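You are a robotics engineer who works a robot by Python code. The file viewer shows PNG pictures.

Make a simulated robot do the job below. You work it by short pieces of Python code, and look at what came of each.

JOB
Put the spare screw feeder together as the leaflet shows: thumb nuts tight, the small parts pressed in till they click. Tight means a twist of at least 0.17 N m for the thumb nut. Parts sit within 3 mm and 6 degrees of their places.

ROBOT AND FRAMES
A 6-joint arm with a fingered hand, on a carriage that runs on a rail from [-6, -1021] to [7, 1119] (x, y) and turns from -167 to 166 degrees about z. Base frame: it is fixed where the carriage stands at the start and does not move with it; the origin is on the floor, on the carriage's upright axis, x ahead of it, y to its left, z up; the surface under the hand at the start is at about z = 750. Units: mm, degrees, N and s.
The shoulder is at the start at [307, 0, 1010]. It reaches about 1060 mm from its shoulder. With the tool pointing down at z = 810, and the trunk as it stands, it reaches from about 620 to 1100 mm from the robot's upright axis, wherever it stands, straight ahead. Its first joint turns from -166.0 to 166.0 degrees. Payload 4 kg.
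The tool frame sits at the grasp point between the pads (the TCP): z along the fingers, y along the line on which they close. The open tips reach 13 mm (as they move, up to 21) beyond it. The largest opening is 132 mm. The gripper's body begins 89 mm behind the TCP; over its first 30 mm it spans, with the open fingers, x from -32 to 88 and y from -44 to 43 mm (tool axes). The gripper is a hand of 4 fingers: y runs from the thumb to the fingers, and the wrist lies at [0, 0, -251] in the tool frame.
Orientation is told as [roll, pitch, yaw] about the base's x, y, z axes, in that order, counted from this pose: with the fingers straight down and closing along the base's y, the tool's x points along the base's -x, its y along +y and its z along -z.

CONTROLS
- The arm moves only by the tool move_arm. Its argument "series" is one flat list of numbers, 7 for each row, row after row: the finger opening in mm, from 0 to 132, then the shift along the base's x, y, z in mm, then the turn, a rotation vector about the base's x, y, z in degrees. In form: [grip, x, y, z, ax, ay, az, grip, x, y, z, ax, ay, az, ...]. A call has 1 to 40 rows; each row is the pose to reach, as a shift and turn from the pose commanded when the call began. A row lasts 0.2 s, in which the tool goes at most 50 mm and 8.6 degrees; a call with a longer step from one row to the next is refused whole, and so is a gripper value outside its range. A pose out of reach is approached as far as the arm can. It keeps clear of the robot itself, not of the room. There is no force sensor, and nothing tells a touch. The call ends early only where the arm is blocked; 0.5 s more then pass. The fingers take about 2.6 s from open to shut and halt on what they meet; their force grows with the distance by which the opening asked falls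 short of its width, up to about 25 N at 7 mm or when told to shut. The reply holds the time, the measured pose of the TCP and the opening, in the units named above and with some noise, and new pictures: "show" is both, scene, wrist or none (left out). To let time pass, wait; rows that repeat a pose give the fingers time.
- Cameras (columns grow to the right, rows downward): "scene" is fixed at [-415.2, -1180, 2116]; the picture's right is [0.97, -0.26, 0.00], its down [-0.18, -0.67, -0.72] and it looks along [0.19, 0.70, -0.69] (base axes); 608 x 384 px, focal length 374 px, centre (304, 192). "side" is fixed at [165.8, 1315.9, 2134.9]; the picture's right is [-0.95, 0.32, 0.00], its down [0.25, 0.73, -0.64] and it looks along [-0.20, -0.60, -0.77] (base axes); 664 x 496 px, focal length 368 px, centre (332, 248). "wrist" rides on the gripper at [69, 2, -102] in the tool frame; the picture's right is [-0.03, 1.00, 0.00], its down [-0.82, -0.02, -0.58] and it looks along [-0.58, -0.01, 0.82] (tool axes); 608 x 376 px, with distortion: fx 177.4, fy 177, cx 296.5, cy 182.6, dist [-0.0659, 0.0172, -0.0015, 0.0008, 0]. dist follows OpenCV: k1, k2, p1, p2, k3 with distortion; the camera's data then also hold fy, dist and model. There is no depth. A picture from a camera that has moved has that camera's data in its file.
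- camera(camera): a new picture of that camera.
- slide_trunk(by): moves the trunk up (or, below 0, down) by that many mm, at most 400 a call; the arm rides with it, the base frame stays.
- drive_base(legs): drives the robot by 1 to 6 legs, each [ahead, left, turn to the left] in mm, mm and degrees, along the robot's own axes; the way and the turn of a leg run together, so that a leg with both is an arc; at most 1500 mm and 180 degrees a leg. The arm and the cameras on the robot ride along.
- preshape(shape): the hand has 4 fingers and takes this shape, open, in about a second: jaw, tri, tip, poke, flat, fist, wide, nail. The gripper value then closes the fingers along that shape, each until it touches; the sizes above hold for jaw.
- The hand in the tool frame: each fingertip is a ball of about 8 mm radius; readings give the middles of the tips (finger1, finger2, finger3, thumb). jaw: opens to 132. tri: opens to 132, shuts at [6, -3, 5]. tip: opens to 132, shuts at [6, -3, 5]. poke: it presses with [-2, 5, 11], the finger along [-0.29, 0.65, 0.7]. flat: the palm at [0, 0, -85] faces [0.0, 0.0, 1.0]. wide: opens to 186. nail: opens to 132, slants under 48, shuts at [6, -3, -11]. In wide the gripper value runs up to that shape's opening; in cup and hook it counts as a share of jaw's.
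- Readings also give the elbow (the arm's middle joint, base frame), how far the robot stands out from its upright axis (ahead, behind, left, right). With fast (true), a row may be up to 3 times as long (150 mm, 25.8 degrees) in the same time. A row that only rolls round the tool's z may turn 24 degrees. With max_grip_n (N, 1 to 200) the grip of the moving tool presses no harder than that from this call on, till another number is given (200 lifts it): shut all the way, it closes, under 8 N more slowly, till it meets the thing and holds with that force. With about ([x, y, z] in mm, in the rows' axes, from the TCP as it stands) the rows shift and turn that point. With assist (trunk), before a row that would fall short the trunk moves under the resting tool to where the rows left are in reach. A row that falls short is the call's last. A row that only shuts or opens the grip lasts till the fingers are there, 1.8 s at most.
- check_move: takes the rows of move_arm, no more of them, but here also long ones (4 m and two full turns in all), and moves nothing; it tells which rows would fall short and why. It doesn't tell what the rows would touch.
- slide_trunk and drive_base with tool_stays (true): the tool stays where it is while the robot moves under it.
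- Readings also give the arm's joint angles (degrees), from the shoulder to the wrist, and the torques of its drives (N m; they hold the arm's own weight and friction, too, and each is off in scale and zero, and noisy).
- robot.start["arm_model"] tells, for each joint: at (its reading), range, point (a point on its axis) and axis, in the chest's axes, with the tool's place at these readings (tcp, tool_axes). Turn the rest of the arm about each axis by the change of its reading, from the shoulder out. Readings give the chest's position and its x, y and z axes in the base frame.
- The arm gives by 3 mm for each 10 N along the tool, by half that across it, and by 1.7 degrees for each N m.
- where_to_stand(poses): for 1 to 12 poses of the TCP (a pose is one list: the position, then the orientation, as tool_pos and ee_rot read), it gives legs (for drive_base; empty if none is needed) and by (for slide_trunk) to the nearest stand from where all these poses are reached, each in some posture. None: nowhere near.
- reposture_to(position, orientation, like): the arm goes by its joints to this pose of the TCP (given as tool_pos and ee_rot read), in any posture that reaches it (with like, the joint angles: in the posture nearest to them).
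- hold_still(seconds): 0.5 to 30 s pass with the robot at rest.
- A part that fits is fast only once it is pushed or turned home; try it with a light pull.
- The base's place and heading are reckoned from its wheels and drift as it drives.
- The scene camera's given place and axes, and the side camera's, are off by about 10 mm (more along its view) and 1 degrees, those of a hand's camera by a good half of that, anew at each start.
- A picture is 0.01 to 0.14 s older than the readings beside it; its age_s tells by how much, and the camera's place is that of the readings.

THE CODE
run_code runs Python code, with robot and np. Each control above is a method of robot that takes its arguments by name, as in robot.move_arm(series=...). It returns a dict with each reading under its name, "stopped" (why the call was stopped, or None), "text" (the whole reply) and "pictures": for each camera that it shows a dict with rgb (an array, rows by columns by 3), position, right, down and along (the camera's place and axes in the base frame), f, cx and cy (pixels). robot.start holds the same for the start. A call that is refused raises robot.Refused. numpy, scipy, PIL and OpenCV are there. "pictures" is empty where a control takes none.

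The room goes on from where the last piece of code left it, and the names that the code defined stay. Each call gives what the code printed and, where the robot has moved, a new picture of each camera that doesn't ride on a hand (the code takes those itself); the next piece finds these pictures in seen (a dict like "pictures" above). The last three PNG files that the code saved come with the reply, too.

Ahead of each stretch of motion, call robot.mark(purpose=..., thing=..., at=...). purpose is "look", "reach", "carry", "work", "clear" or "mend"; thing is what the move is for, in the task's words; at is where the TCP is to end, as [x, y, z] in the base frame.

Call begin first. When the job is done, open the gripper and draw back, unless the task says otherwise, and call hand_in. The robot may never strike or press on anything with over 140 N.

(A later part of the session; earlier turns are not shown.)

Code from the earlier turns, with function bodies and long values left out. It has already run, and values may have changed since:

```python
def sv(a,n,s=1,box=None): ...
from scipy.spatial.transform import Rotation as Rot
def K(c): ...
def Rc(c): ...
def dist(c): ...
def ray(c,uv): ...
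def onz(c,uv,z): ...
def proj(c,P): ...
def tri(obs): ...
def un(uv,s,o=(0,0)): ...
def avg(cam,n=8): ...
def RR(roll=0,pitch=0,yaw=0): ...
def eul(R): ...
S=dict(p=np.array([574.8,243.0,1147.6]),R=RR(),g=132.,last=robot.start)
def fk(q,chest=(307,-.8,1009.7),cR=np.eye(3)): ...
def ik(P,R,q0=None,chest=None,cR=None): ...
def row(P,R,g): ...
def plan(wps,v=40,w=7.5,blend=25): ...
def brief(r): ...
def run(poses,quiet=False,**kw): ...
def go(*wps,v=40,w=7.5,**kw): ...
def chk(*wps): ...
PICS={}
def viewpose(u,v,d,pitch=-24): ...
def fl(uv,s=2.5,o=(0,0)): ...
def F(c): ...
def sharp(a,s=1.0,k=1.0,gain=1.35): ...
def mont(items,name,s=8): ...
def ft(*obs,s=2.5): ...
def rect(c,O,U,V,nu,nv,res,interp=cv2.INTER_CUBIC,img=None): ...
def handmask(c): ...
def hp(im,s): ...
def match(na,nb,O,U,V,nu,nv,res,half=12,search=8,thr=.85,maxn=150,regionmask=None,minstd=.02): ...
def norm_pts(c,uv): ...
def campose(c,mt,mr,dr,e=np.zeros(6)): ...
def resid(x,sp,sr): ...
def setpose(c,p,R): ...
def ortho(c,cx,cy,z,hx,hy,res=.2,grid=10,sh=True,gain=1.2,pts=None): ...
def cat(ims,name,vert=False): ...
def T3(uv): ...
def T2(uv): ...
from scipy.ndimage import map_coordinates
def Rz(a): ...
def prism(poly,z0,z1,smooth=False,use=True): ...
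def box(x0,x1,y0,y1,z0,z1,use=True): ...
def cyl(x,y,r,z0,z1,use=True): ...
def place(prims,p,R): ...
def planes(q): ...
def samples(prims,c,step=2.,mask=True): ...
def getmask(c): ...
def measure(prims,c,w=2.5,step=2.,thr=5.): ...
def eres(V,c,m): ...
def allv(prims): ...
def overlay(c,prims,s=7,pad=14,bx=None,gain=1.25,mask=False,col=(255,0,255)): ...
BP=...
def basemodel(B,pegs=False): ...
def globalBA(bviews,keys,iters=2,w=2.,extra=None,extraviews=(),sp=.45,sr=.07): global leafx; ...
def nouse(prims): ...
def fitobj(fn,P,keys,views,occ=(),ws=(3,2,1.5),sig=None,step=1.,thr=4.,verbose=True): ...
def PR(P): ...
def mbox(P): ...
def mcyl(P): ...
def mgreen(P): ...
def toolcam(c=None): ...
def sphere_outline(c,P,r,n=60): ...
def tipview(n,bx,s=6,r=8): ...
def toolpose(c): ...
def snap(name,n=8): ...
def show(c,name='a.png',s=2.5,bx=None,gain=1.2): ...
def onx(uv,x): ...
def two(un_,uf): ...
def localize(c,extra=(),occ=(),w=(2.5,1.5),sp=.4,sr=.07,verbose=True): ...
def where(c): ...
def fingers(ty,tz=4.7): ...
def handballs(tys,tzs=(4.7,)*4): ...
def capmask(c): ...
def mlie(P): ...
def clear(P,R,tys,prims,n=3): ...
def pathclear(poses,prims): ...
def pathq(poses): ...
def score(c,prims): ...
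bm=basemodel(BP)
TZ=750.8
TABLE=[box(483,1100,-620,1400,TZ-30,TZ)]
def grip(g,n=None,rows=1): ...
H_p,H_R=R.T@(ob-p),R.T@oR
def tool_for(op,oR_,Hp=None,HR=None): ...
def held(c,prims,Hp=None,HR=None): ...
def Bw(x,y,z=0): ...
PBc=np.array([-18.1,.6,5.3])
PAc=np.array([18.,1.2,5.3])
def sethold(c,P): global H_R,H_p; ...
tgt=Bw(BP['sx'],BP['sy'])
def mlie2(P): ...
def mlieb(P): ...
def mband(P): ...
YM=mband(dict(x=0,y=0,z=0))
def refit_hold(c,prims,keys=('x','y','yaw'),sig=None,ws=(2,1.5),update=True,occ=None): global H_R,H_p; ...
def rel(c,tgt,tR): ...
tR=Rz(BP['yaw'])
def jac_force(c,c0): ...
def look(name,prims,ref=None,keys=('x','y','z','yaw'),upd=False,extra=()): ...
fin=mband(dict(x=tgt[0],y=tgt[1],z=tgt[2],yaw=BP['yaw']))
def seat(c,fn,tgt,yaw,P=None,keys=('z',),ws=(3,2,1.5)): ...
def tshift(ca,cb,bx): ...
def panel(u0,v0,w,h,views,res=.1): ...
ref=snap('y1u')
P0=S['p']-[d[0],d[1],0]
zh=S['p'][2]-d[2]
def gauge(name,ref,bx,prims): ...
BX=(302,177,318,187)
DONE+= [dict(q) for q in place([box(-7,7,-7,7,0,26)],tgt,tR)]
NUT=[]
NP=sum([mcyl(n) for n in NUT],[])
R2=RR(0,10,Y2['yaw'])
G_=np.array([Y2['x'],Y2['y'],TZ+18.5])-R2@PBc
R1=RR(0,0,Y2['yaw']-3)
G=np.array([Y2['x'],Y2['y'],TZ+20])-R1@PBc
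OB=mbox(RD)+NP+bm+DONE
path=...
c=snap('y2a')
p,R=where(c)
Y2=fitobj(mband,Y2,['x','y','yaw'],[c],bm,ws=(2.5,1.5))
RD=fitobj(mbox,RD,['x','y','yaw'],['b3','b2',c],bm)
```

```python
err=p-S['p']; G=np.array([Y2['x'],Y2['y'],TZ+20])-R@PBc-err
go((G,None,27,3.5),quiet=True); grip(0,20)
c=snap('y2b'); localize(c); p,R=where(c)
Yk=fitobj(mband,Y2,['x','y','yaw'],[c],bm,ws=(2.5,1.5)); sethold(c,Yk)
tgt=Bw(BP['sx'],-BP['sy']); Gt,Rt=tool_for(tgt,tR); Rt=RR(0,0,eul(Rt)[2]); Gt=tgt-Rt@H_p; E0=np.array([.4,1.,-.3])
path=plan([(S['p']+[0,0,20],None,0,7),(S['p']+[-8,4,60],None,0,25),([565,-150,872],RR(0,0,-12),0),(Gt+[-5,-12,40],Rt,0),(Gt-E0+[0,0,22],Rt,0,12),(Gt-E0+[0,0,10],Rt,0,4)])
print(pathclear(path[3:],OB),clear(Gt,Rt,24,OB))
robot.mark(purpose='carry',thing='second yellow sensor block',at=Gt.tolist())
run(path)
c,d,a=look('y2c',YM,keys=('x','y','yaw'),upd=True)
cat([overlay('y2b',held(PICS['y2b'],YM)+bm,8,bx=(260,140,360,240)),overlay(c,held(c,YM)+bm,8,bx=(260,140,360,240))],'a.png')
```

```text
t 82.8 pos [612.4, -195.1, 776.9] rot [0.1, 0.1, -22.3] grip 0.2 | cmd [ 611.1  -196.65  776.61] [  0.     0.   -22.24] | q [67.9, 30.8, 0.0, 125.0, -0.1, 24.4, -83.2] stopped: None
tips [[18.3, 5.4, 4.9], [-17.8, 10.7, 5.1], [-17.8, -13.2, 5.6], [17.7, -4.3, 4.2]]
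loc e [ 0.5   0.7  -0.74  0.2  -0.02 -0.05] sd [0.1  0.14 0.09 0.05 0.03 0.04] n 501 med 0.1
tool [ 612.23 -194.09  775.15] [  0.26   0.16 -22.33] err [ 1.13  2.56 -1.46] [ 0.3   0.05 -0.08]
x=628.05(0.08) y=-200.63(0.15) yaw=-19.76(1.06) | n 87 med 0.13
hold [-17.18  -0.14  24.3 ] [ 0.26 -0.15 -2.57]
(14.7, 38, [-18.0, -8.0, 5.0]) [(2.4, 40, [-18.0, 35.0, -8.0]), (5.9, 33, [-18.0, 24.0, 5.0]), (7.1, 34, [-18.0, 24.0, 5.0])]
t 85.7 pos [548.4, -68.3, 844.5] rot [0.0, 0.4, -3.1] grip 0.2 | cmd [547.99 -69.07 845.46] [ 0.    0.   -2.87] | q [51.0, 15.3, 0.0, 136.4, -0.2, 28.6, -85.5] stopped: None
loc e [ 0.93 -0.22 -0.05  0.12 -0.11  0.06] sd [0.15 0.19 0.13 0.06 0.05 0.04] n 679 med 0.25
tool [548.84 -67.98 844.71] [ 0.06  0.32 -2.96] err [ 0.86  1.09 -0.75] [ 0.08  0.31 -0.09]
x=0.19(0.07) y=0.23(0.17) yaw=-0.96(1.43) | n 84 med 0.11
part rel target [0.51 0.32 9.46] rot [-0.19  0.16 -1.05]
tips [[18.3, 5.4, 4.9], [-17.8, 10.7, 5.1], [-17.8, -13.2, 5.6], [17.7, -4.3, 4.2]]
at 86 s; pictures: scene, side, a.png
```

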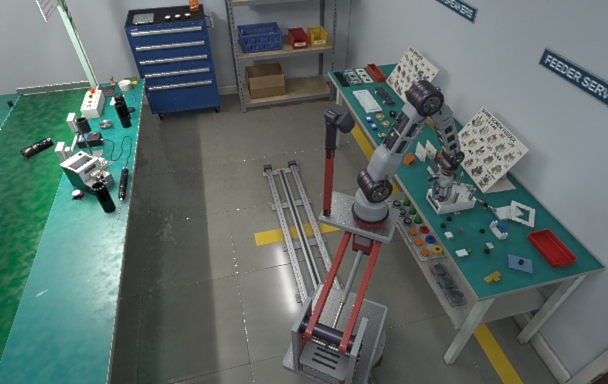

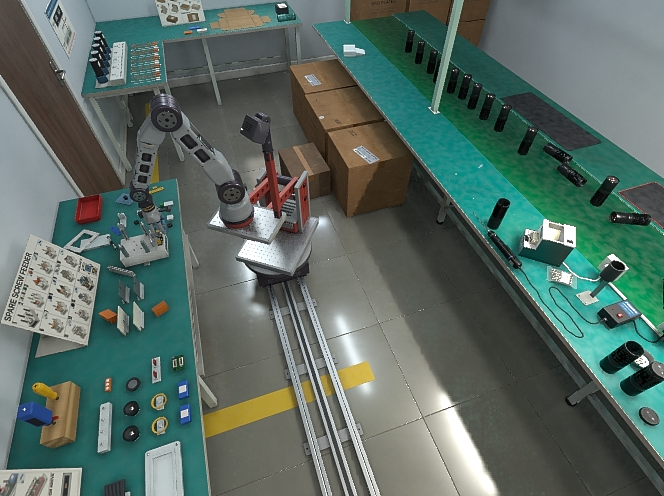

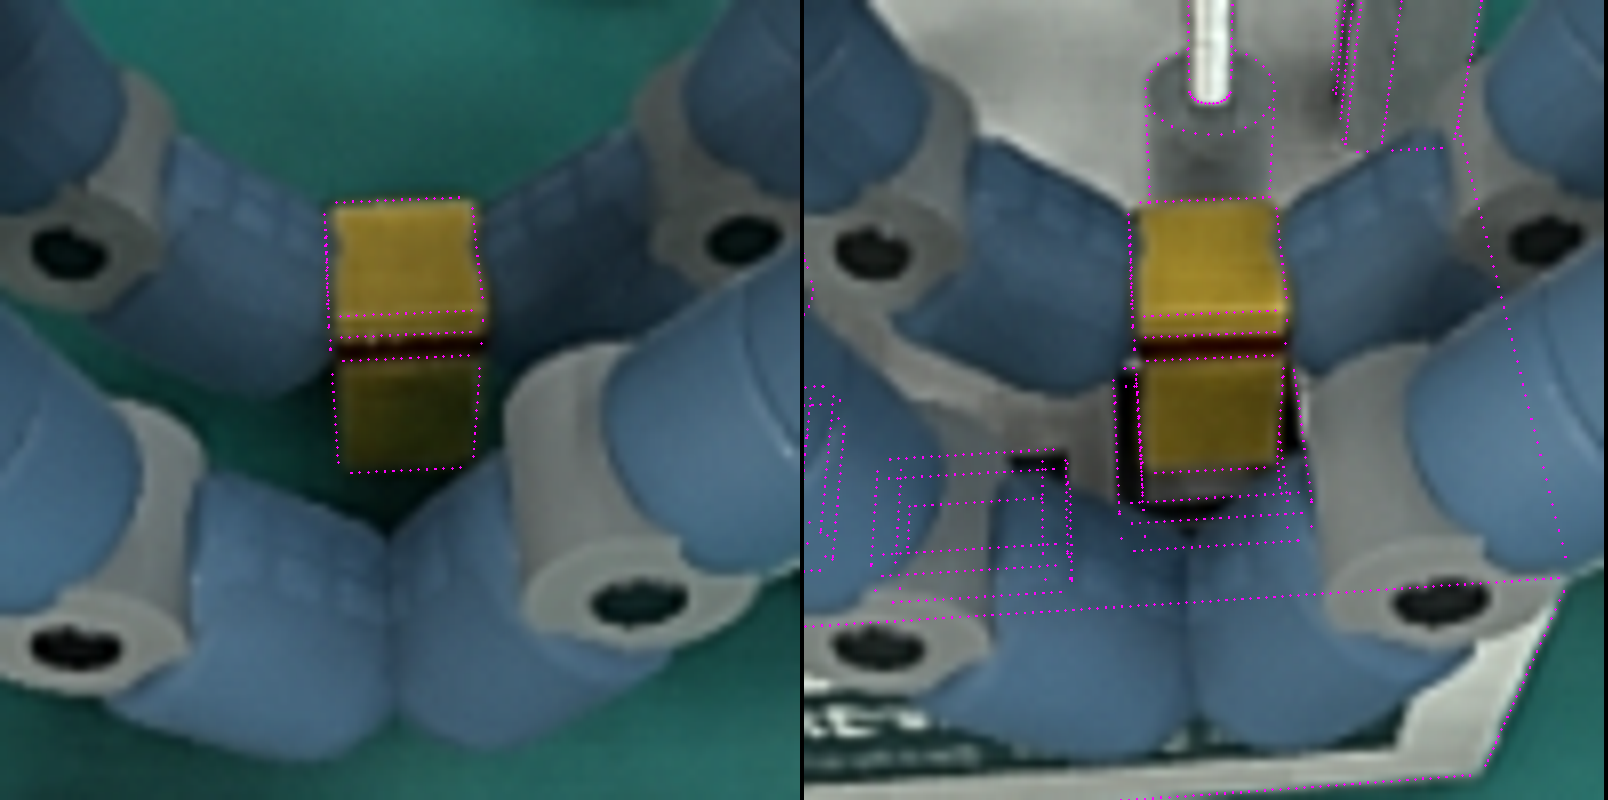

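```python
ref=c; P0=S['p']-[d[0],d[1],0]; zh=S['p'][2]-d[2]; BX=(303,170,319,189)
robot.mark(purpose='work',thing='second yellow sensor block',at=[P0[0],P0[1],zh])
def toz(*zs,v=1.2): run(plan([([P0[0],P0[1],zh+z],None,S['g'],v) for z in zs]),quiet=True)
toz(8,-1); c=gauge('y2d',ref,BX,YM)
p,R=toolpose(c)
if (p+R@H_p-tgt)[2]<3.5:
    toz(-5); c=gauge('y2e',ref,BX,YM)
fin=mband(dict(x=tgt[0],y=tgt[1],z=tgt[2],yaw=BP['yaw'])); seat(c,mband,tgt,BP['yaw'],keys=('z','y'),ws=(2,1.5))
cat([overlay(n,fin+bm,12,bx=(280,155,340,220)) for n in('y2d',c)],'a.png')
```

```text
y2d cmd -1.0 rel [-0.19  0.19 -0.26] shift [ 0.13 -0.32] F [-0.44  0.78  1.68]
y2e cmd -5.0 rel [-0.06  0.26 -0.85] shift [-0.34 -1.13] F [0.8  0.18 9.38]
z=810.95(0.08) y=-68.90(0.12) | n 62 med 0.1
at 89 s; pictures: scene, side, a.png
```

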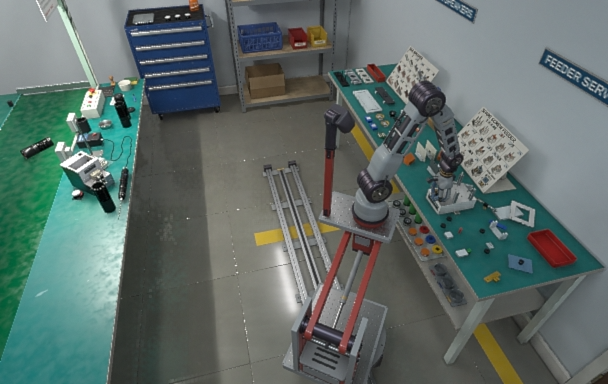

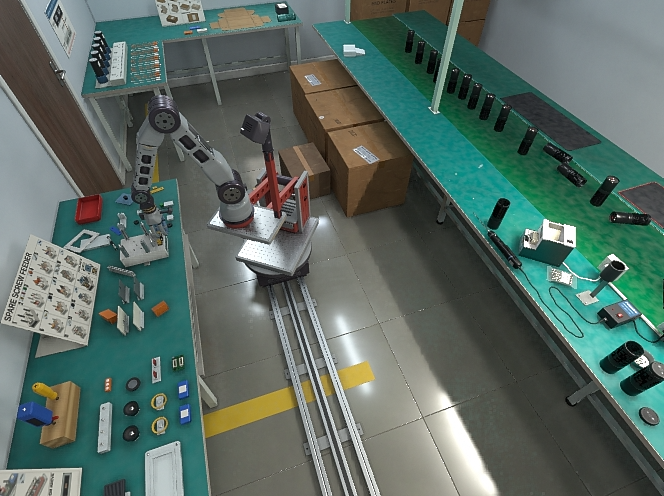

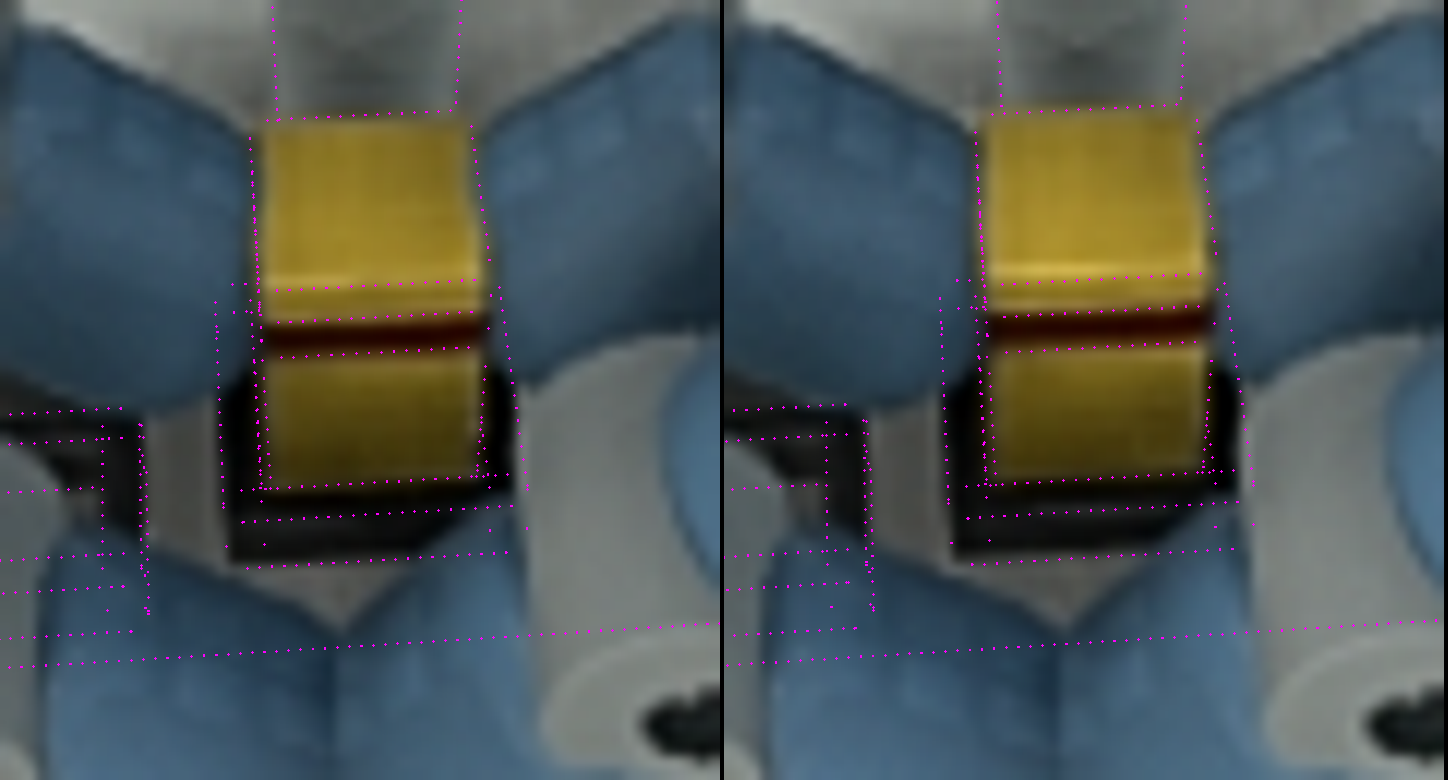

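```python
toz(1.3,v=1); c=gauge('y2f',ref,BX,YM); seat(c,mband,tgt,BP['yaw'],keys=('z','y'),ws=(2,1.5))
```

```text
y2f cmd 1.3 rel [-0.25  0.1   0.1 ] shift [-0.18 -0.09] F [ 0.01  0.64 -2.41]
z=810.63(0.08) y=-69.05(0.13) | n 65 med 0.14
at 90 s; pictures: scene, side
```

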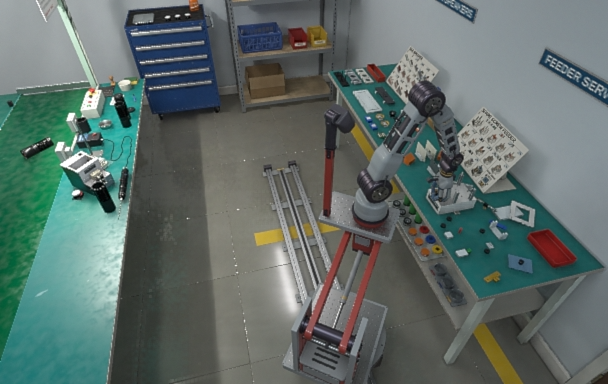

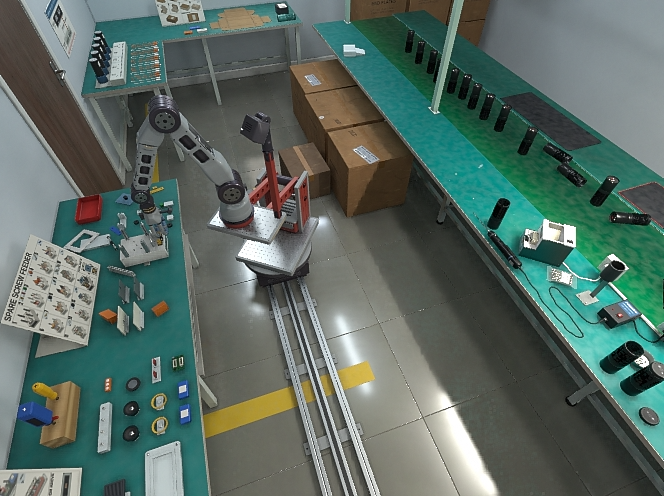

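```python
for k,z in enumerate((2.1,2.9)):
    toz(z,v=1); c=gauge('y2g%d'%k,ref,BX,YM); s_=seat(c,mband,tgt,BP['yaw'],keys=('z','y'),ws=(2,1.5))
    if tshift(ref,c,BX)[1]>.15 or s_['z']-tgt[2]>1: break
```

```text
y2g0 cmd 2.1 rel [-0.27  0.17  2.21] shift [-0.19 -0.03] F [ 0.3   0.67 -1.44]
z=812.69(0.08) y=-68.95(0.11) | n 68 med 0.16
at 91 s; pictures: scene, side
```

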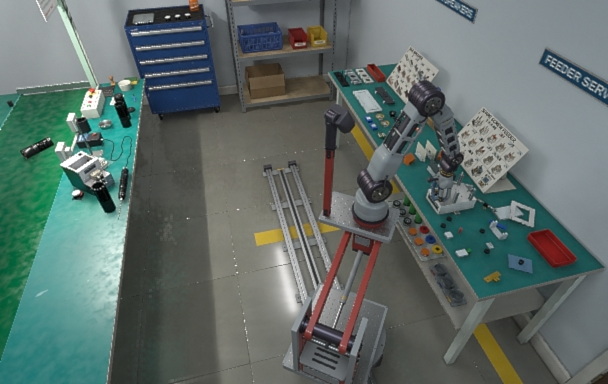

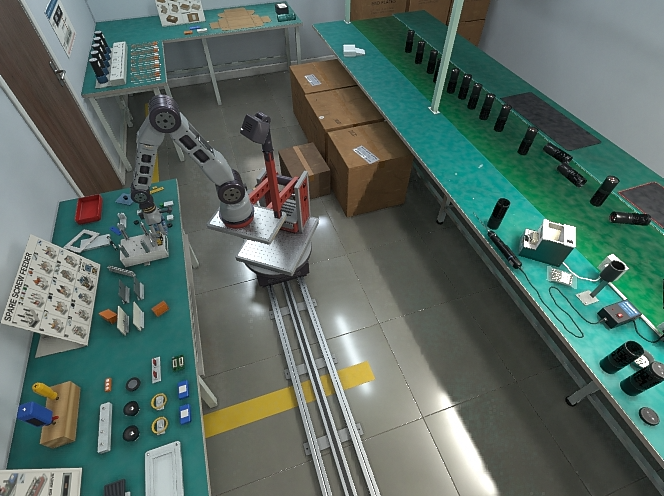

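```python
for k,z in enumerate((3.3,4.5,5.7,7)):
    toz(z,v=1.2); c=gauge('y2h%d'%k,ref,BX,YM)
    if tshift(ref,c,BX)[1]>.2: break
```

```text
y2h0 cmd 3.3 rel [-0.42  0.18  3.28] shift [-0.18 -0.04] F [-0.04  0.4   0.04]
y2h1 cmd 4.5 rel [-0.45  0.13  4.5 ] shift [-0.24 -0.02] F [-0.05  0.31 -0.12]
y2h2 cmd 5.7 rel [-0.16  0.19  6.8 ] shift [-0.07 -0.04] F [ 0.05  0.46 -0.3 ]
y2h3 cmd 7.0 rel [-0.29  0.15  7.62] shift [-0.13 -0.05] F [-0.1   0.44  0.21]
at 93 s; pictures: scene, side
```

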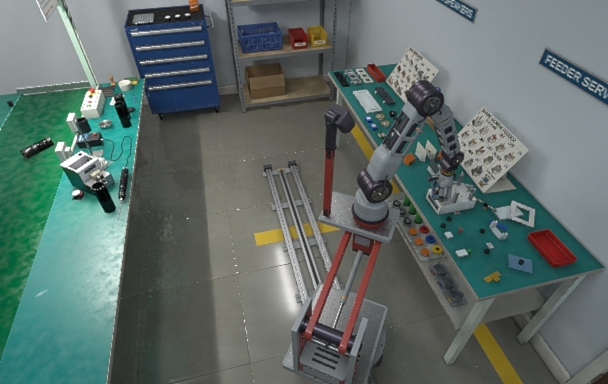

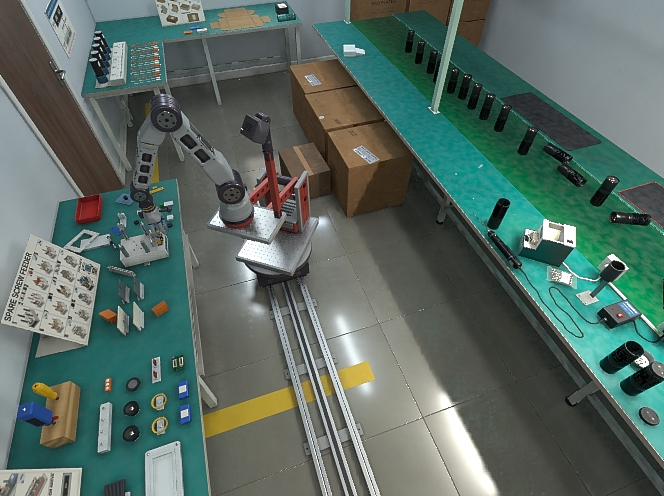

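```python
P0=P0+[.2,-.1,0]
toz(13,v=3); toz(6,3,v=1.6); c=gauge('y2i0',ref,BX,YM)
for k,z in enumerate((1.5,.3,-1,-2.5)):
    toz(z,v=1); c=gauge('y2i%d'%(k+1),ref,BX,YM)
```

```text
y2i0 cmd 3.0 rel [-0.17 -0.08  3.5 ] shift [-0.29 -0.02] F [-0.21  0.65  1.35]
y2i1 cmd 1.5 rel [-0.07 -0.14  1.96] shift [-0.34 -0.04] F [-0.15  0.24  1.65]
y2i2 cmd 0.3 rel [ 0.2  -0.13  0.59] shift [ 0.17 -0.31] F [-0.01  0.55  0.3 ]
y2i3 cmd -1.0 rel [-0.01  0.16 -0.2 ] shift [ 0.4  -0.38] F [-0.38  0.85  1.98]
y2i4 cmd -2.5 rel [ 0.05  0.14 -0.55] shift [ 0.47 -0.56] F [-0.43  0.75  3.94]
at 98 s; pictures: scene, side
```

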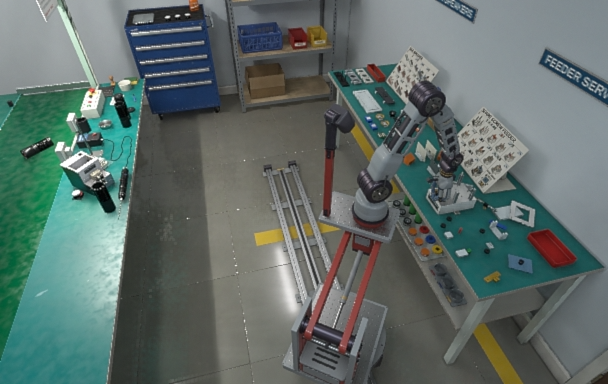

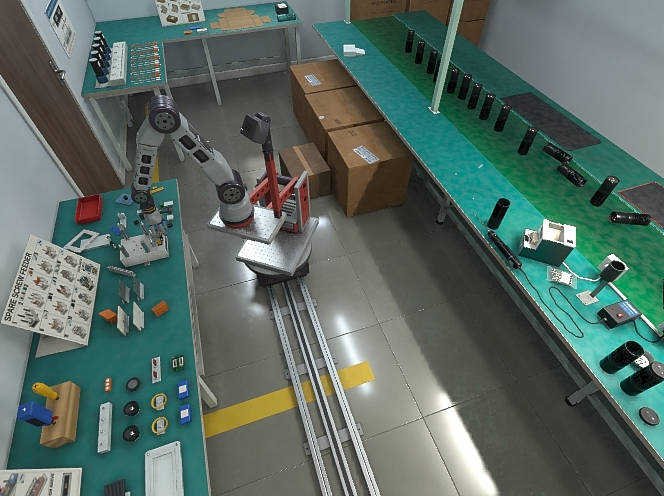

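```python
def bandg(c,y0,y1,x0=304,x1=317):
    a=F(c).astype(float)[...,1]; out=[]
    for x in range(x0,x1):
        ys=np.arange(y0,y1,.05); pr=map_coordinates(a,[ys,np.full_like(ys,x)],order=3); g=np.gradient(pr); out.append((ys[g.argmin()],ys[g.argmax()]))
    return np.mean(out,0)
b0=bandg(PICS['y2c'],179,188)
for n in ['y2c','y2d','y2e','y2f','y2g0','y2h0','y2h1','y2h2','y2h3','y2i0','y2i1','y2i2','y2i3','y2i4']:
    c=PICS[n]; p,R=toolpose(c); print(n,bandg(c,179,188)-b0,'cmd',round(c['cmd'][0][2]-zh,2),'rel',round((p+R@H_p-tgt)[2],2),'read',round(c['tp'][2]-c['cmd'][0][2],1),c['tq'],c['q'])
b0=bandg(PICS['y1u'],176,187)
for n in ['y1m','y1n','y1o','y1p','y1q','y1r','y1s','y1t','y1u','y1v0','y1v1','y1v2','y1v3','y1v4','y1v5','y1w0','y1x']:
    c=PICS[n]; p,R=toolpose(c); print(n,bandg(c,174,187)-b0,'cmd',round(c['cmd'][0][2],2),'z',round(p[2],2),c['tq'])
cat([show(n,None,10,(292,160,330,205),1.5) for n in('y2c','y2f','y2g0','y2i2')],'a.png')
```

```text
y2c [0. 0.] cmd 9.46 rel 9.46 read -1.0 [0.38, -12.9, 0.4, -4.71, 0.02, 0.08, -0.09] [51.0, 15.3, 0.0, 136.4, -0.2, 28.6, -85.5]
y2d [-0.15 -0.23] cmd -1.0 rel -0.26 read -0.5 [0.64, -12.56, 0.41, -4.27, -0.08, -0.1, -0.05] [51.0, 16.6, 0.0, 136.9, -0.2, 26.9, -85.5]
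y2e [-1.07 -0.92] cmd -5.0 rel -0.85 read 4.1 [0.26, -9.61, 0.41, -1.93, -0.06, 0.19, -0.06] [50.9, 16.6, 0.0, 137.2, -0.3, 26.3, -85.4]
y2f [-0.04 -0.07] cmd 1.3 rel 0.1 read -1.2 [0.79, -13.71, 0.39, -5.28, 0.01, 0.11, -0.11] [51.0, 16.5, 0.0, 137.0, -0.3, 26.8, -85.4]
y2g0 [-0.03 -0.08] cmd 2.1 rel 2.21 read -0.1 [0.61, -13.54, 0.49, -4.52, -0.06, 0.1, -0.06] [51.0, 16.2, 0.0, 136.9, -0.3, 27.2, -85.5]
y2h0 [-0.03 -0.05] cmd 3.3 rel 3.28 read 0.0 [0.57, -12.76, 0.36, -4.95, -0.01, 0.12, -0.11] [51.0, 16.0, 0.0, 136.9, -0.3, 27.3, -85.4]
y2h1 [-0.03 -0.05] cmd 4.5 rel 4.5 read -0.1 [0.54, -12.84, 0.28, -4.95, 0.0, 0.11, -0.12] [51.0, 15.9, 0.0, 136.9, -0.3, 27.5, -85.4]
y2h2 [-0.03 -0.03] cmd 5.7 rel 6.8 read 0.9 [0.61, -12.76, 0.2, -5.15, -0.01, 0.18, -0.12] [51.0, 15.6, 0.0, 136.8, -0.3, 27.8, -85.4]
y2h3 [-0.03 -0.02] cmd 7.0 rel 7.62 read 0.5 [0.54, -12.55, 0.46, -5.21, -0.03, 0.16, -0.1] [51.0, 15.4, 0.0, 136.7, -0.3, 28.0, -85.5]
y2i0 [-0.03 -0.05] cmd 3.0 rel 3.5 read -0.7 [0.72, -12.39, 0.49, -4.64, -0.02, 0.05, -0.11] [51.0, 16.0, 0.0, 136.9, -0.3, 27.3, -85.5]
y2i1 [-0.03 -0.05] cmd 1.5 rel 1.96 read -0.8 [0.49, -12.28, 0.41, -4.54, 0.0, 0.06, -0.1] [51.0, 16.2, 0.0, 136.9, -0.3, 27.1, -85.5]
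y2i2 [-0.15 -0.21] cmd 0.3 rel 0.59 read 0.6 [0.45, -13.04, 0.43, -4.21, -0.09, -0.01, -0.04] [51.0, 16.4, 0.0, 137.0, -0.3, 26.8, -85.5]
y2i3 [-0.24 -0.28] cmd -1.0 rel -0.2 read 0.4 [0.46, -12.38, 0.41, -4.28, -0.16, -0.06, -0.03] [51.0, 16.5, 0.0, 137.0, -0.3, 26.6, -85.5]
y2i4 [-0.6  -0.46] cmd -2.5 rel -0.55 read 1.6 [0.5, -11.75, 0.39, -3.79, -0.12, -0.1, -0.04] [51.0, 16.5, 0.0, 137.1, -0.3, 26.5, -85.4]
y1m [0.17 0.45] cmd 843.12 z 842.14 [0.84, -13.08, 0.28, -5.1, 0.0, 0.11, -0.15]
y1n [0.17 0.41] cmd 838.12 z 837.8 [0.49, -13.01, 0.36, -4.56, -0.02, 0.08, -0.07]
y1o [-0.85 -0.45] cmd 830.12 z 832.33 [0.04, -10.6, 0.41, -1.82, 0.01, 0.52, -0.05]
y1p [-1.61 -1.07] cmd 826.12 z 831.6 [1.04, -7.88, 0.3, -0.58, -0.05, 0.45, -0.11]
y1q [0.19 0.38] cmd 838.0 z 837.78 [0.91, -13.39, 0.3, -4.76, -0.1, 0.23, -0.06]
y1r [0.09 0.2 ] cmd 844.0 z 843.65 [0.91, -12.67, 0.49, -5.09, 0.04, 0.16, -0.12]
y1s [-2.86 -2.87] cmd 820.98 z 829.79 [1.09, -4.61, 0.37, 0.33, 0.04, 0.03, -0.12]
y1t [0.2 0.2] cmd 836.98 z 836.26 [0.58, -13.33, 0.68, -3.72, -0.03, 0.35, -0.12]
y1u [0. 0.] cmd 847.98 z 847.1 [0.21, -13.2, 0.44, -4.67, -0.01, 0.1, -0.03]
y1v0 [ 0. -0.] cmd 839.54 z 839.47 [0.69, -12.55, 0.38, -4.52, -0.04, 0.05, -0.11]
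y1v1 [-0.03  0.  ] cmd 838.04 z 838.15 [1.05, -13.14, 0.31, -4.88, -0.04, 0.16, -0.1]
y1v2 [-0.22 -0.01] cmd 837.04 z 837.37 [0.85, -11.85, 0.43, -3.89, -0.23, 0.05, -0.03]
y1v3 [-0.44 -0.1 ] cmd 836.04 z 837.19 [0.7, -11.53, 0.2, -4.07, -0.22, -0.07, -0.02]
y1v4 [-0.62 -0.17] cmd 835.04 z 836.8 [0.53, -11.02, 0.39, -4.15, -0.2, -0.06, -0.04]
y1v5 [-0.9  -0.77] cmd 833.54 z 836.22 [0.38, -10.8, 0.38, -2.48, -0.07, 0.36, -0.03]
y1w0 [-0.52 -0.21] cmd 832.04 z 832.86 [1.05, -11.79, 0.46, -2.77, 0.03, 0.88, -0.11]
y1x [ 0.01 -0.03] cmd 834.94 z 833.07 [1.57, -13.0, 0.36, -3.2, -0.13, 1.0, -0.08]
at 98 s; pictures: a.png
```

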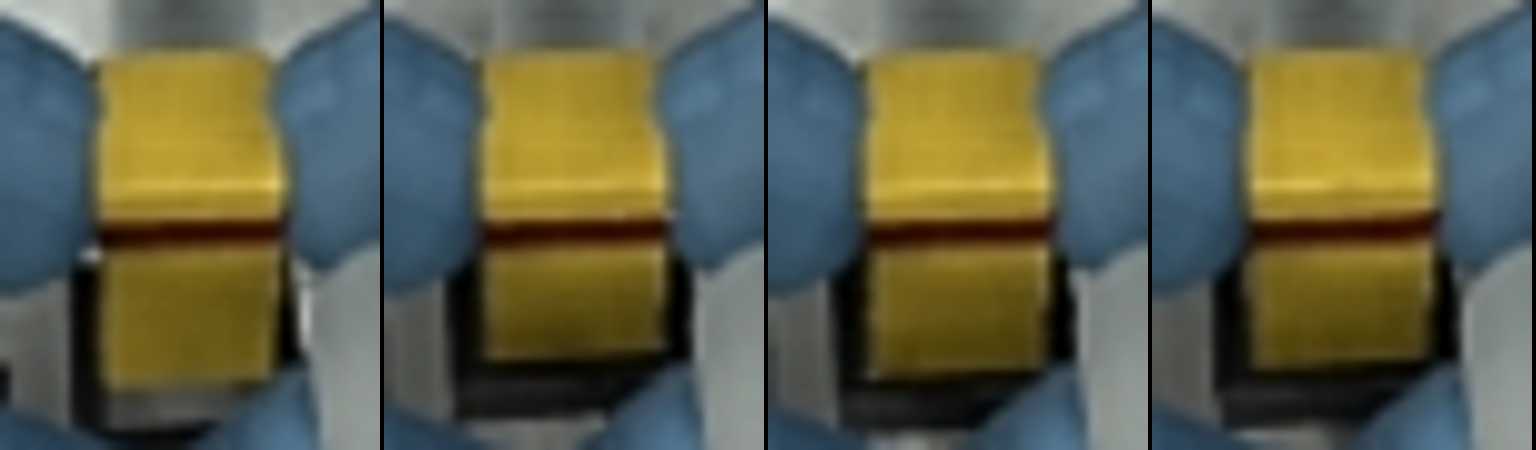

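```python
b0=bandg(PICS['y2c'],179,188)
run(plan([([P0[0],P0[1],zh-17],None,0,2)]),quiet=True,max_grip_n=200); c=gauge('y2j',ref,BX,YM); print(bandg(c,174,188)-b0,c['tq'],c['tips'])
toz(-1.5,v=2); c=gauge('y2k0',ref,BX,YM); print(bandg(c,177,188)-b0,c['tq'])
for k,z in enumerate((.3,1.2,2.0)):
    toz(z,v=.8); c=gauge('y2k%d'%(k+1),ref,BX,YM); print(bandg(c,177,189)-b0,c['tq'])
    p,R=toolpose(c)
    if (p+R@H_p-tgt)[2]>1 or (bandg(c,177,189)-b0).mean()>.15: break
```

```text
y2j cmd -17.0 rel [ 0.66 -0.06 -4.45] shift [-0.05 -4.22] F [-2.76  0.91 29.99]
[-4.22 -3.8 ] [0.84, -2.59, 0.36, -0.12, -0.03, -0.51, -0.09] [[17.7, 7.0, 4.8], [-18.2, 10.3, 3.0], [-18.0, -12.6, 3.0], [17.9, -3.4, 3.8]]
y2k0 cmd -1.5 rel [-0.08  0.33 -1.55] shift [-0.46 -1.27] F [ 0.39  0.31 -0.23]
[-1.36 -1.01] [0.55, -12.78, 0.4, -4.77, 0.01, 0.23, -0.09]
y2k1 cmd 0.3 rel [-0.15  0.36 -0.69] shift [ 0.05 -0.63] F [ 0.23  0.48 -2.99]
[-0.78 -0.61] [0.62, -13.79, 0.28, -5.44, -0.01, 0.2, -0.08]
y2k2 cmd 1.2 rel [0.02 0.3  1.53] shift [-0.03 -0.9 ] F [ 0.2   0.63 -1.01]
[-0.98 -0.83] [0.44, -13.46, 0.54, -4.39, -0.11, 0.05, -0.05]
at 103 s; pictures: scene, side
```

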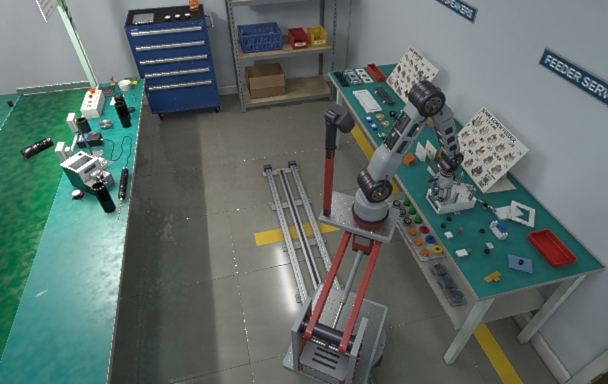

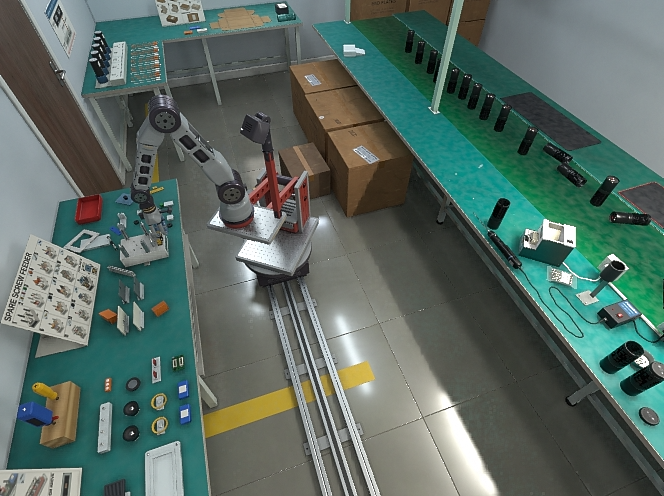

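```python
toz(12,v=3); ref=snap('y2l'); localize(ref,occ=held(ref,YM),verbose=False); b0=bandg(ref,177,188)
H_p=H_p+H_R@[0,0,1.2]; d,a=rel(ref,tgt,tR); zh=S['p'][2]-d[2]
toz(6,v=2); toz(-4.5,v=1.3); c=gauge('y2m',ref,BX,YM); print(bandg(c,176,188)-b0)
toz(.5,v=1); c=gauge('y2n',ref,BX,YM); print(bandg(c,177,189)-b0,c['tq']); seat(c,mband,tgt,BP['yaw'],keys=('z','y'),ws=(2,1.5))
```

```text
part rel target [-0.35  0.31 13.36] rot [-0.15 -0.09 -1.05]
y2m cmd -4.5 rel [ 0.05  0.21 -0.58] shift [ 1.   -0.64] F [-0.46 -0.45  7.06]
[-0.63 -0.37]
y2n cmd 0.5 rel [-0.16  0.24  0.08] shift [-0.25 -0.04] F [ 0.33 -0.82 -1.12]
[-0.02 -0.03] [0.82, -12.35, 0.38, -4.91, 0.04, 0.15, -0.14]
z=810.43(0.07) y=-68.93(0.10) | n 72 med 0.08
at 109 s; pictures: scene, side
```

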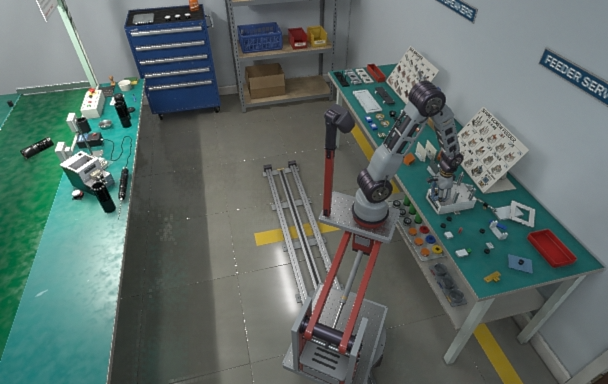

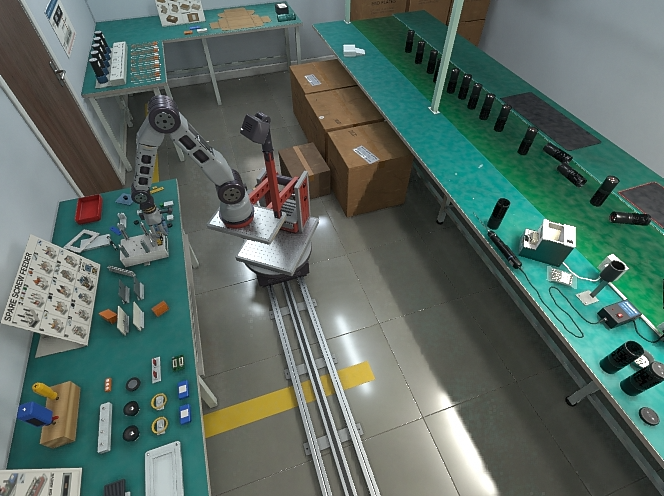

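```python
toz(1.1,v=.6); c=gauge('y2o',ref,BX,YM); print(bandg(c,177,189)-b0,c['tq']); seat(c,mband,tgt,BP['yaw'],keys=('z','y'),ws=(2,1.5))
```

```text
y2o cmd 1.1 rel [-0.26  0.2   0.02] shift [-0.09 -0.11] F [ 2.11 -1.85 -2.99]
[-0.04 -0.09] [-0.01, -13.13, 0.44, -3.55, 0.0, 0.44, -0.04]
z=810.30(0.07) y=-68.99(0.10) | n 72 med 0.11
at 109 s; pictures: scene, side
```

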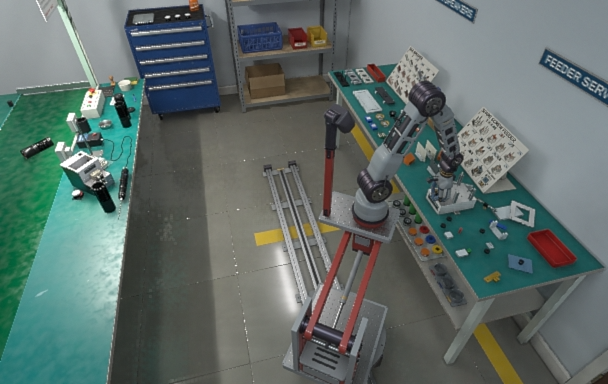

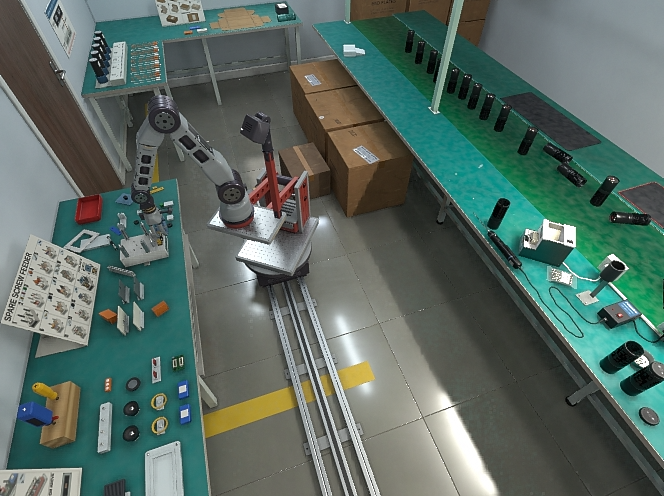

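```python
robot.mark(purpose='clear',thing='second yellow sensor block',at=(S['p']+[0,0,30]).tolist())
toz(-1.5,v=1.3); grip(23)
c=snap('y2z'); localize(c,verbose=False); seat(c,mband,tgt,BP['yaw'],keys=('z','y','yaw'),ws=(2,1.5))
DONE+=place([box(-7,7,-7,7,0,26)],tgt,tR)
tc=toolcam()
print('B ty12 L',onx((( 260+55/8)*2.5,(140+252/8)*2.5),-11),'R',onx(((260+735/8)*2.5,(140+240/8)*2.5),-11))
print('A ty5 L',onx(((260+73/8)*2.5,(140+648/8)*2.5),25),'R',onx(((260+645/8)*2.5,(140+598/8)*2.5),25))
show('y2c','a.png',3,(100,40,508,280))
```

```text
t 110.5 pos [547.6, -69.1, 831.9] rot [-0.2, 0.1, -3.1] grip 23.0 | cmd [547.68 -69.49 833.14] [ 0.    0.   -2.87] | q [50.9, 16.9, 0.0, 137.1, -0.3, 26.2, -85.4] stopped: None
tips [[17.8, 19.3, 4.9], [-17.5, 19.5, 6.4], [-17.9, -19.2, 6.1], [17.9, -19.5, 5.2]]
z=810.39(0.05) y=-69.05(0.09) yaw=-2.04(0.64) | n 150 med 0.09
B ty12 L [-11.    29.83  -9.87] R [-11.   -28.39  -9.88]
A ty5 L [25.   24.93 -7.39] R [ 25.   -15.58 -13.14]
at 111 s; pictures: scene, side, a.png
```

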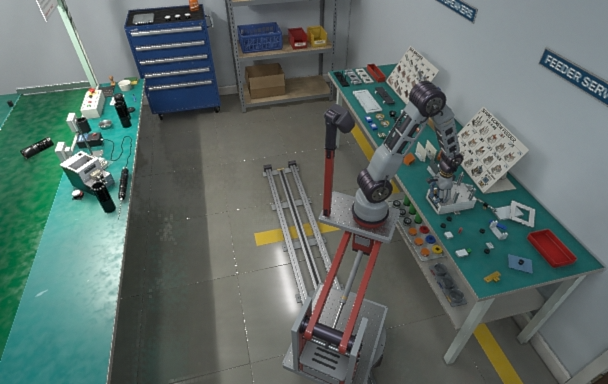

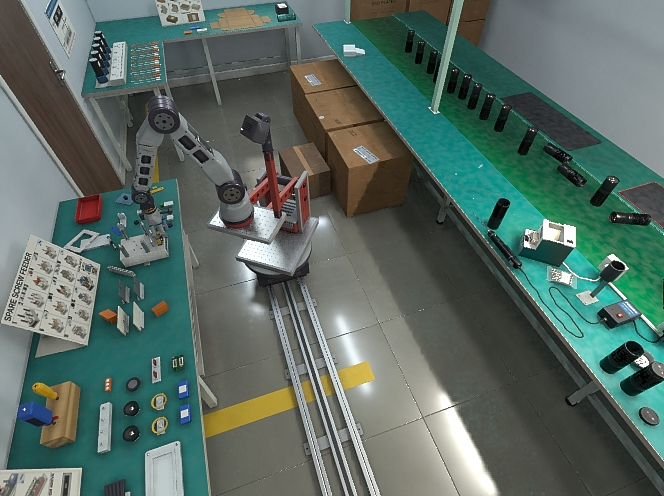

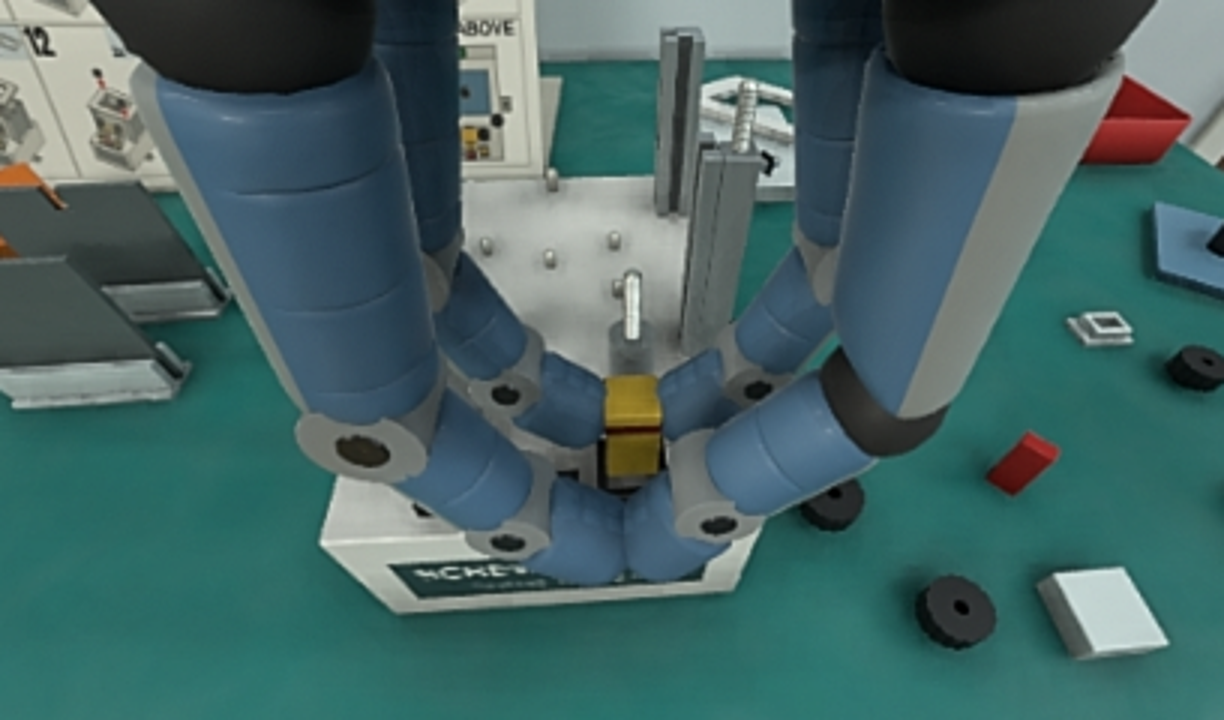

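```python
print(onx(((100+363/3)*2.5,(40+451/3)*2.5),28))
def fingers(ty,tz=5):
    T=[5,12,25,52,63,74]; f=lambda v:np.interp(ty,T,v)
    return np.array([[ty,tz],[f([22.5,29.5,42,59.7,65,68]),f([-9,-11,-15,-19.5,-20.5,-21])],[f([38,41.5,47.5,55.5,56,54.5]),f([-43,-46,-50.5,-55,-56,-54])],[35,-92]]),[8,9,11,13]
tgt=Bw(BP['rx'],0)
res=[]
for yaw,pair,sg in((-90,'B',1),(-90,'A',-1),(90,'B',1),(90,'A',-1)):
  for al in(15,20,25,30,35,40):
    for hp_ in(22,24):
      for off in(-2.5,0,2.5):
        R=RR(0,sg*al,yaw); Pp=PBc if pair=='B' else PAc
        G=tgt+[0,off,hp_]-R@Pp; ty=[5,9,9,5] if pair=='B' else [9,5,5,9]
        a=clear(G,R,ty,bm+DONE,1)[0]; b=clear(G,R,15,bm+DONE,1)[0]; res.append((min(a[0],b[0]+1),yaw,pair,al,hp_,off,a,b))
for r_ in sorted(res,reverse=True)[:14]: print(r_)
```

```text
[ 28.    37.73 -42.41]
(-2.0, -90, 'A', 30, 24, -2.5, (-1.3, 32, [18.0, 36.0, -33.0]), (-3.0, 34, [-18.0, 29.0, -9.0]))
(-2.3, -90, 'B', 30, 24, 2.5, (-0.9, 34, [-18.0, 36.0, -33.0]), (-3.3, 32, [18.0, 29.0, -9.0]))
(-2.9, -90, 'A', 25, 24, 2.5, (-1.8, 32, [18.0, 36.0, -33.0]), (-3.9, 34, [-18.0, 32.0, -12.0]))
(-3.3, 90, 'B', 30, 24, 2.5, (-3.3, 32, [-18.0, -36.0, -33.0]), (-4.1, 32, [-18.0, -38.0, -29.0]))
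(-3.3, 90, 'B', 30, 24, 0, (-3.3, 32, [-18.0, -36.0, -33.0]), (-3.7, 34, [18.0, -29.0, -9.0]))
(-3.3, 90, 'A', 30, 24, 0, (-3.3, 34, [18.0, -36.0, -33.0]), (-4.1, 32, [-18.0, -29.0, -9.0]))
(-3.3, 90, 'A', 30, 24, -2.5, (-3.3, 34, [18.0, -36.0, -33.0]), (-3.5, 34, [18.0, -38.0, -29.0]))
(-3.3, -90, 'B', 30, 24, 0, (-3.3, 34, [-18.0, 36.0, -33.0]), (-2.5, 32, [18.0, 29.0, -9.0]))
(-3.3, -90, 'B', 30, 24, -2.5, (-3.3, 34, [-18.0, 36.0, -33.0]), (-3.8, 34, [-18.0, 38.0, -29.0]))
(-3.3, -90, 'B', 30, 22, 2.5, (-0.9, 34, [-18.0, 36.0, -33.0]), (-4.3, 32, [18.0, 32.0, -12.0]))
(-3.3, -90, 'B', 15, 24, 2.5, (-1.9, 32, [18.0, 28.0, -20.0]), (-4.3, 32, [18.0, 32.0, -12.0]))
(-3.3, -90, 'A', 30, 24, 2.5, (-3.3, 32, [18.0, 36.0, -33.0]), (-4.3, 32, [18.0, 38.0, -29.0]))
(-3.3, -90, 'A', 30, 24, 0, (-3.3, 32, [18.0, 36.0, -33.0]), (-2.4, 34, [-18.0, 32.0, -12.0]))
(-3.3, -90, 'A', 25, 22, 2.5, (-3.3, 32, [18.0, 36.0, -33.0]), (-3.9, 34, [-18.0, 32.0, -12.0]))
at 111 s; pictures: none, as the robot has not moved
```

```python
def Ry(a): return Rot.from_rotvec([0,np.radians(a),0]).as_matrix()
def Rx(a): return Rot.from_rotvec([np.radians(a),0,0]).as_matrix()
res=[]; OBS=bm+DONE
for be in(0,6,10,14):
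  best=[]
  for al in(18,22,26,30,34):
    for ga in(-6,0,6):
      for off in(0,2.5):
        R=Rz(ga)@Ry(-be)@RR(0,al,-90); G=tgt+[0,off,24]-R@PBc
        a=clear(G,R,[5,9,9,5],OBS,1)[0]; b=clear(G,R,14.5,OBS,1)[0]; best.append((min(a[0],b[0]+1),be,al,ga,off,a,b))
  for r_ in sorted(best,reverse=True)[:4]: print(r_)
```

```text
(-0.2, 0, 34, 6, 2.5, (-0.2, 34, [-18.0, 38.0, -39.0]), (-1.0, 32, [18.0, 32.0, -12.0]))
(-0.7, 0, 22, 6, 2.5, (1.3, 32, [18.0, 28.0, -20.0]), (-1.7, 32, [18.0, 32.0, -12.0]))
(-1.5, 0, 30, 6, 2.5, (1.4, 34, [-18.0, 38.0, -39.0]), (-2.5, 32, [18.0, 32.0, -12.0]))
(-1.5, 0, 30, 6, 0, (0.2, 34, [-18.0, 36.0, -33.0]), (-2.5, 32, [18.0, 32.0, -12.0]))
(2.0, 6, 22, 6, 2.5, (4.2, 32, [18.0, 28.0, -20.0]), (1.0, 32, [18.0, 32.0, -12.0]))
(1.6, 6, 30, 6, 2.5, (2.6, 34, [-18.0, 36.0, -33.0]), (0.6, 32, [18.0, 32.0, -12.0]))
(1.6, 6, 18, 6, 2.5, (2.9, 35, [18.0, 5.0, 5.0]), (0.6, 32, [18.0, 34.0, -18.0]))
(1.6, 6, 18, 6, 0, (2.3, 35, [18.0, 5.0, 5.0]), (0.6, 32, [18.0, 34.0, -18.0]))
(4.2, 10, 22, 6, 2.5, (5.1, 35, [18.0, 5.0, 5.0]), (3.2, 32, [18.0, 32.0, -12.0]))
(3.8, 10, 26, 6, 2.5, (5.5, 34, [-18.0, 36.0, -33.0]), (2.8, 32, [18.0, 32.0, -12.0]))
(3.6, 10, 22, 6, 0, (4.8, 35, [18.0, 5.0, 5.0]), (2.6, 32, [18.0, 32.0, -12.0]))
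(3.5, 10, 26, 6, 0, (3.5, 34, [-18.0, 36.0, -33.0]), (2.6, 32, [18.0, 32.0, -12.0]))
(6.3, 14, 26, 6, 2.5, (6.4, 34, [-18.0, 36.0, -33.0]), (5.3, 32, [18.0, 32.0, -12.0]))
(5.4, 14, 26, 6, 0, (5.4, 34, [-18.0, 36.0, -33.0]), (5.2, 32, [18.0, 32.0, -12.0]))
(5.4, 14, 22, 6, 2.5, (5.4, 35, [18.0, 5.0, 5.0]), (5.5, 32, [18.0, 32.0, -12.0]))
(5.1, 14, 22, 6, 0, (5.1, 35, [18.0, 5.0, 5.0]), (5.1, 32, [18.0, 32.0, -12.0]))
at 111 s; pictures: none, as the robot has not moved
```

```python
Rrel=Rz(4)@Ry(-10)@RR(0,24,-90); pinrel=np.array([0,1.8,23.3])
def mred(P): return place([box(-3.85,3.85,-6.75,6.75,0,P.get('h',28.6))],*PR(P))
RDp=dict(x=RD['x'],y=RD['y'],z=TZ,yaw=RD['yaw']-90,h=28.6)
op,oR=PR(RDp); Rp=oR@Rrel; G=op+oR@pinrel-Rp@PBc
BLK=[box(512,542,-252,-222,TZ,TZ+13),box(513,560,-372,-340,TZ,TZ+13)]
OB=NP+bm+DONE+BLK+TABLE
path=plan([(S['p']+[0,0,24],None,23,6),(S['p']+[-2,-15,45],RR(0,0,-10),23,15),([565,-170,875],Rz(30)@Rp,24),(G+[0,0,45],Rp,24,25),(G+[0,0,20],Rp,24,6)])
print(pathclear(path[3:],OB),clear(G,Rp,20,OB)); print(pathq(path)[::4]); print(ik(tgt+pinrel-Rrel@PBc,Rrel))
robot.mark(purpose='reach',thing='red stopper',at=G.tolist())
run(path)
c=snap('r1'); localize(c); p,R=where(c); print(c['tips'])
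RDp=fitobj(mred,RDp,['x','y','yaw','h'],[c,'y2a','y2c'],bm,ws=(2.5,1.5)); Rq=fitobj(mred,RDp,['x','y'],[c],bm,ws=(2.5,1.5))
cat([overlay(c,mred(Rq)+bm+NP,2,bx=(100,60,508,376)),overlay(c,mred(Rq),10)],'a.png')
```

```text
(10.6, 40, [-18.0, 20.0, 5.0]) [(12.3, 43, [-18.0, -20.0, 5.0]), (14.8, 1, [-18.0, -37.0, -13.0]), (15.8, 41, [-18.0, -34.0, -10.0])]
[[ 51.17  16.03 137.    -0.    26.97 -85.94   0.  ]
 [ 52.35  12.1  136.01  -0.    31.89 -83.58   0.  ]
 [ 61.53  12.01 134.23  11.86  35.58 -77.39   0.  ]
 [ 71.17  13.61 133.72  26.19  37.2  -70.87   0.  ]
 [ 79.57  14.86 134.71  40.29  37.55 -63.03   0.  ]
 [ 84.13  18.62 136.53  58.82  28.88 -58.02   0.  ]
 [ 84.41  23.3  137.02  76.33  22.64 -64.9    0.  ]]
(array([ 61.65,  16.82,   0.  , 140.94,  56.69,  31.15, -67.01]), np.float64(0.0))
t 116.3 pos [596.6, -221.9, 806.2] rot [10.6, 23.8, -127.3] grip 24.0 | cmd [ 596.39 -223.04  806.01] [  10.92   23.61 -127.36] | q [84.4, 25.1, 0.0, 137.1, 80.1, 22.6, -69.2] stopped: None
loc e [ 1.44  2.97 -5.22  0.53  0.59  0.35] sd [0.64 0.46 0.2  0.11 0.23 0.12] n 237 med 0.16
tool [ 596.71 -216.98  800.35] [   9.73   23.88 -127.21] err [ 0.31  6.06 -5.66] [0.87 0.71 0.63]
[[17.8, 19.3, 4.9], [-18.5, 19.5, 5.4], [-18.3, -20.3, 5.2], [18.1, -19.7, 5.3]]
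x=587.36(0.11) y=-236.12(0.16) yaw=-53.84(1.31) h=28.16(0.24) | n 142 med 0.22
x=587.35(0.16) y=-233.33(0.15) | n 76 med 0.27
at 116 s; pictures: scene, side, a.png
```

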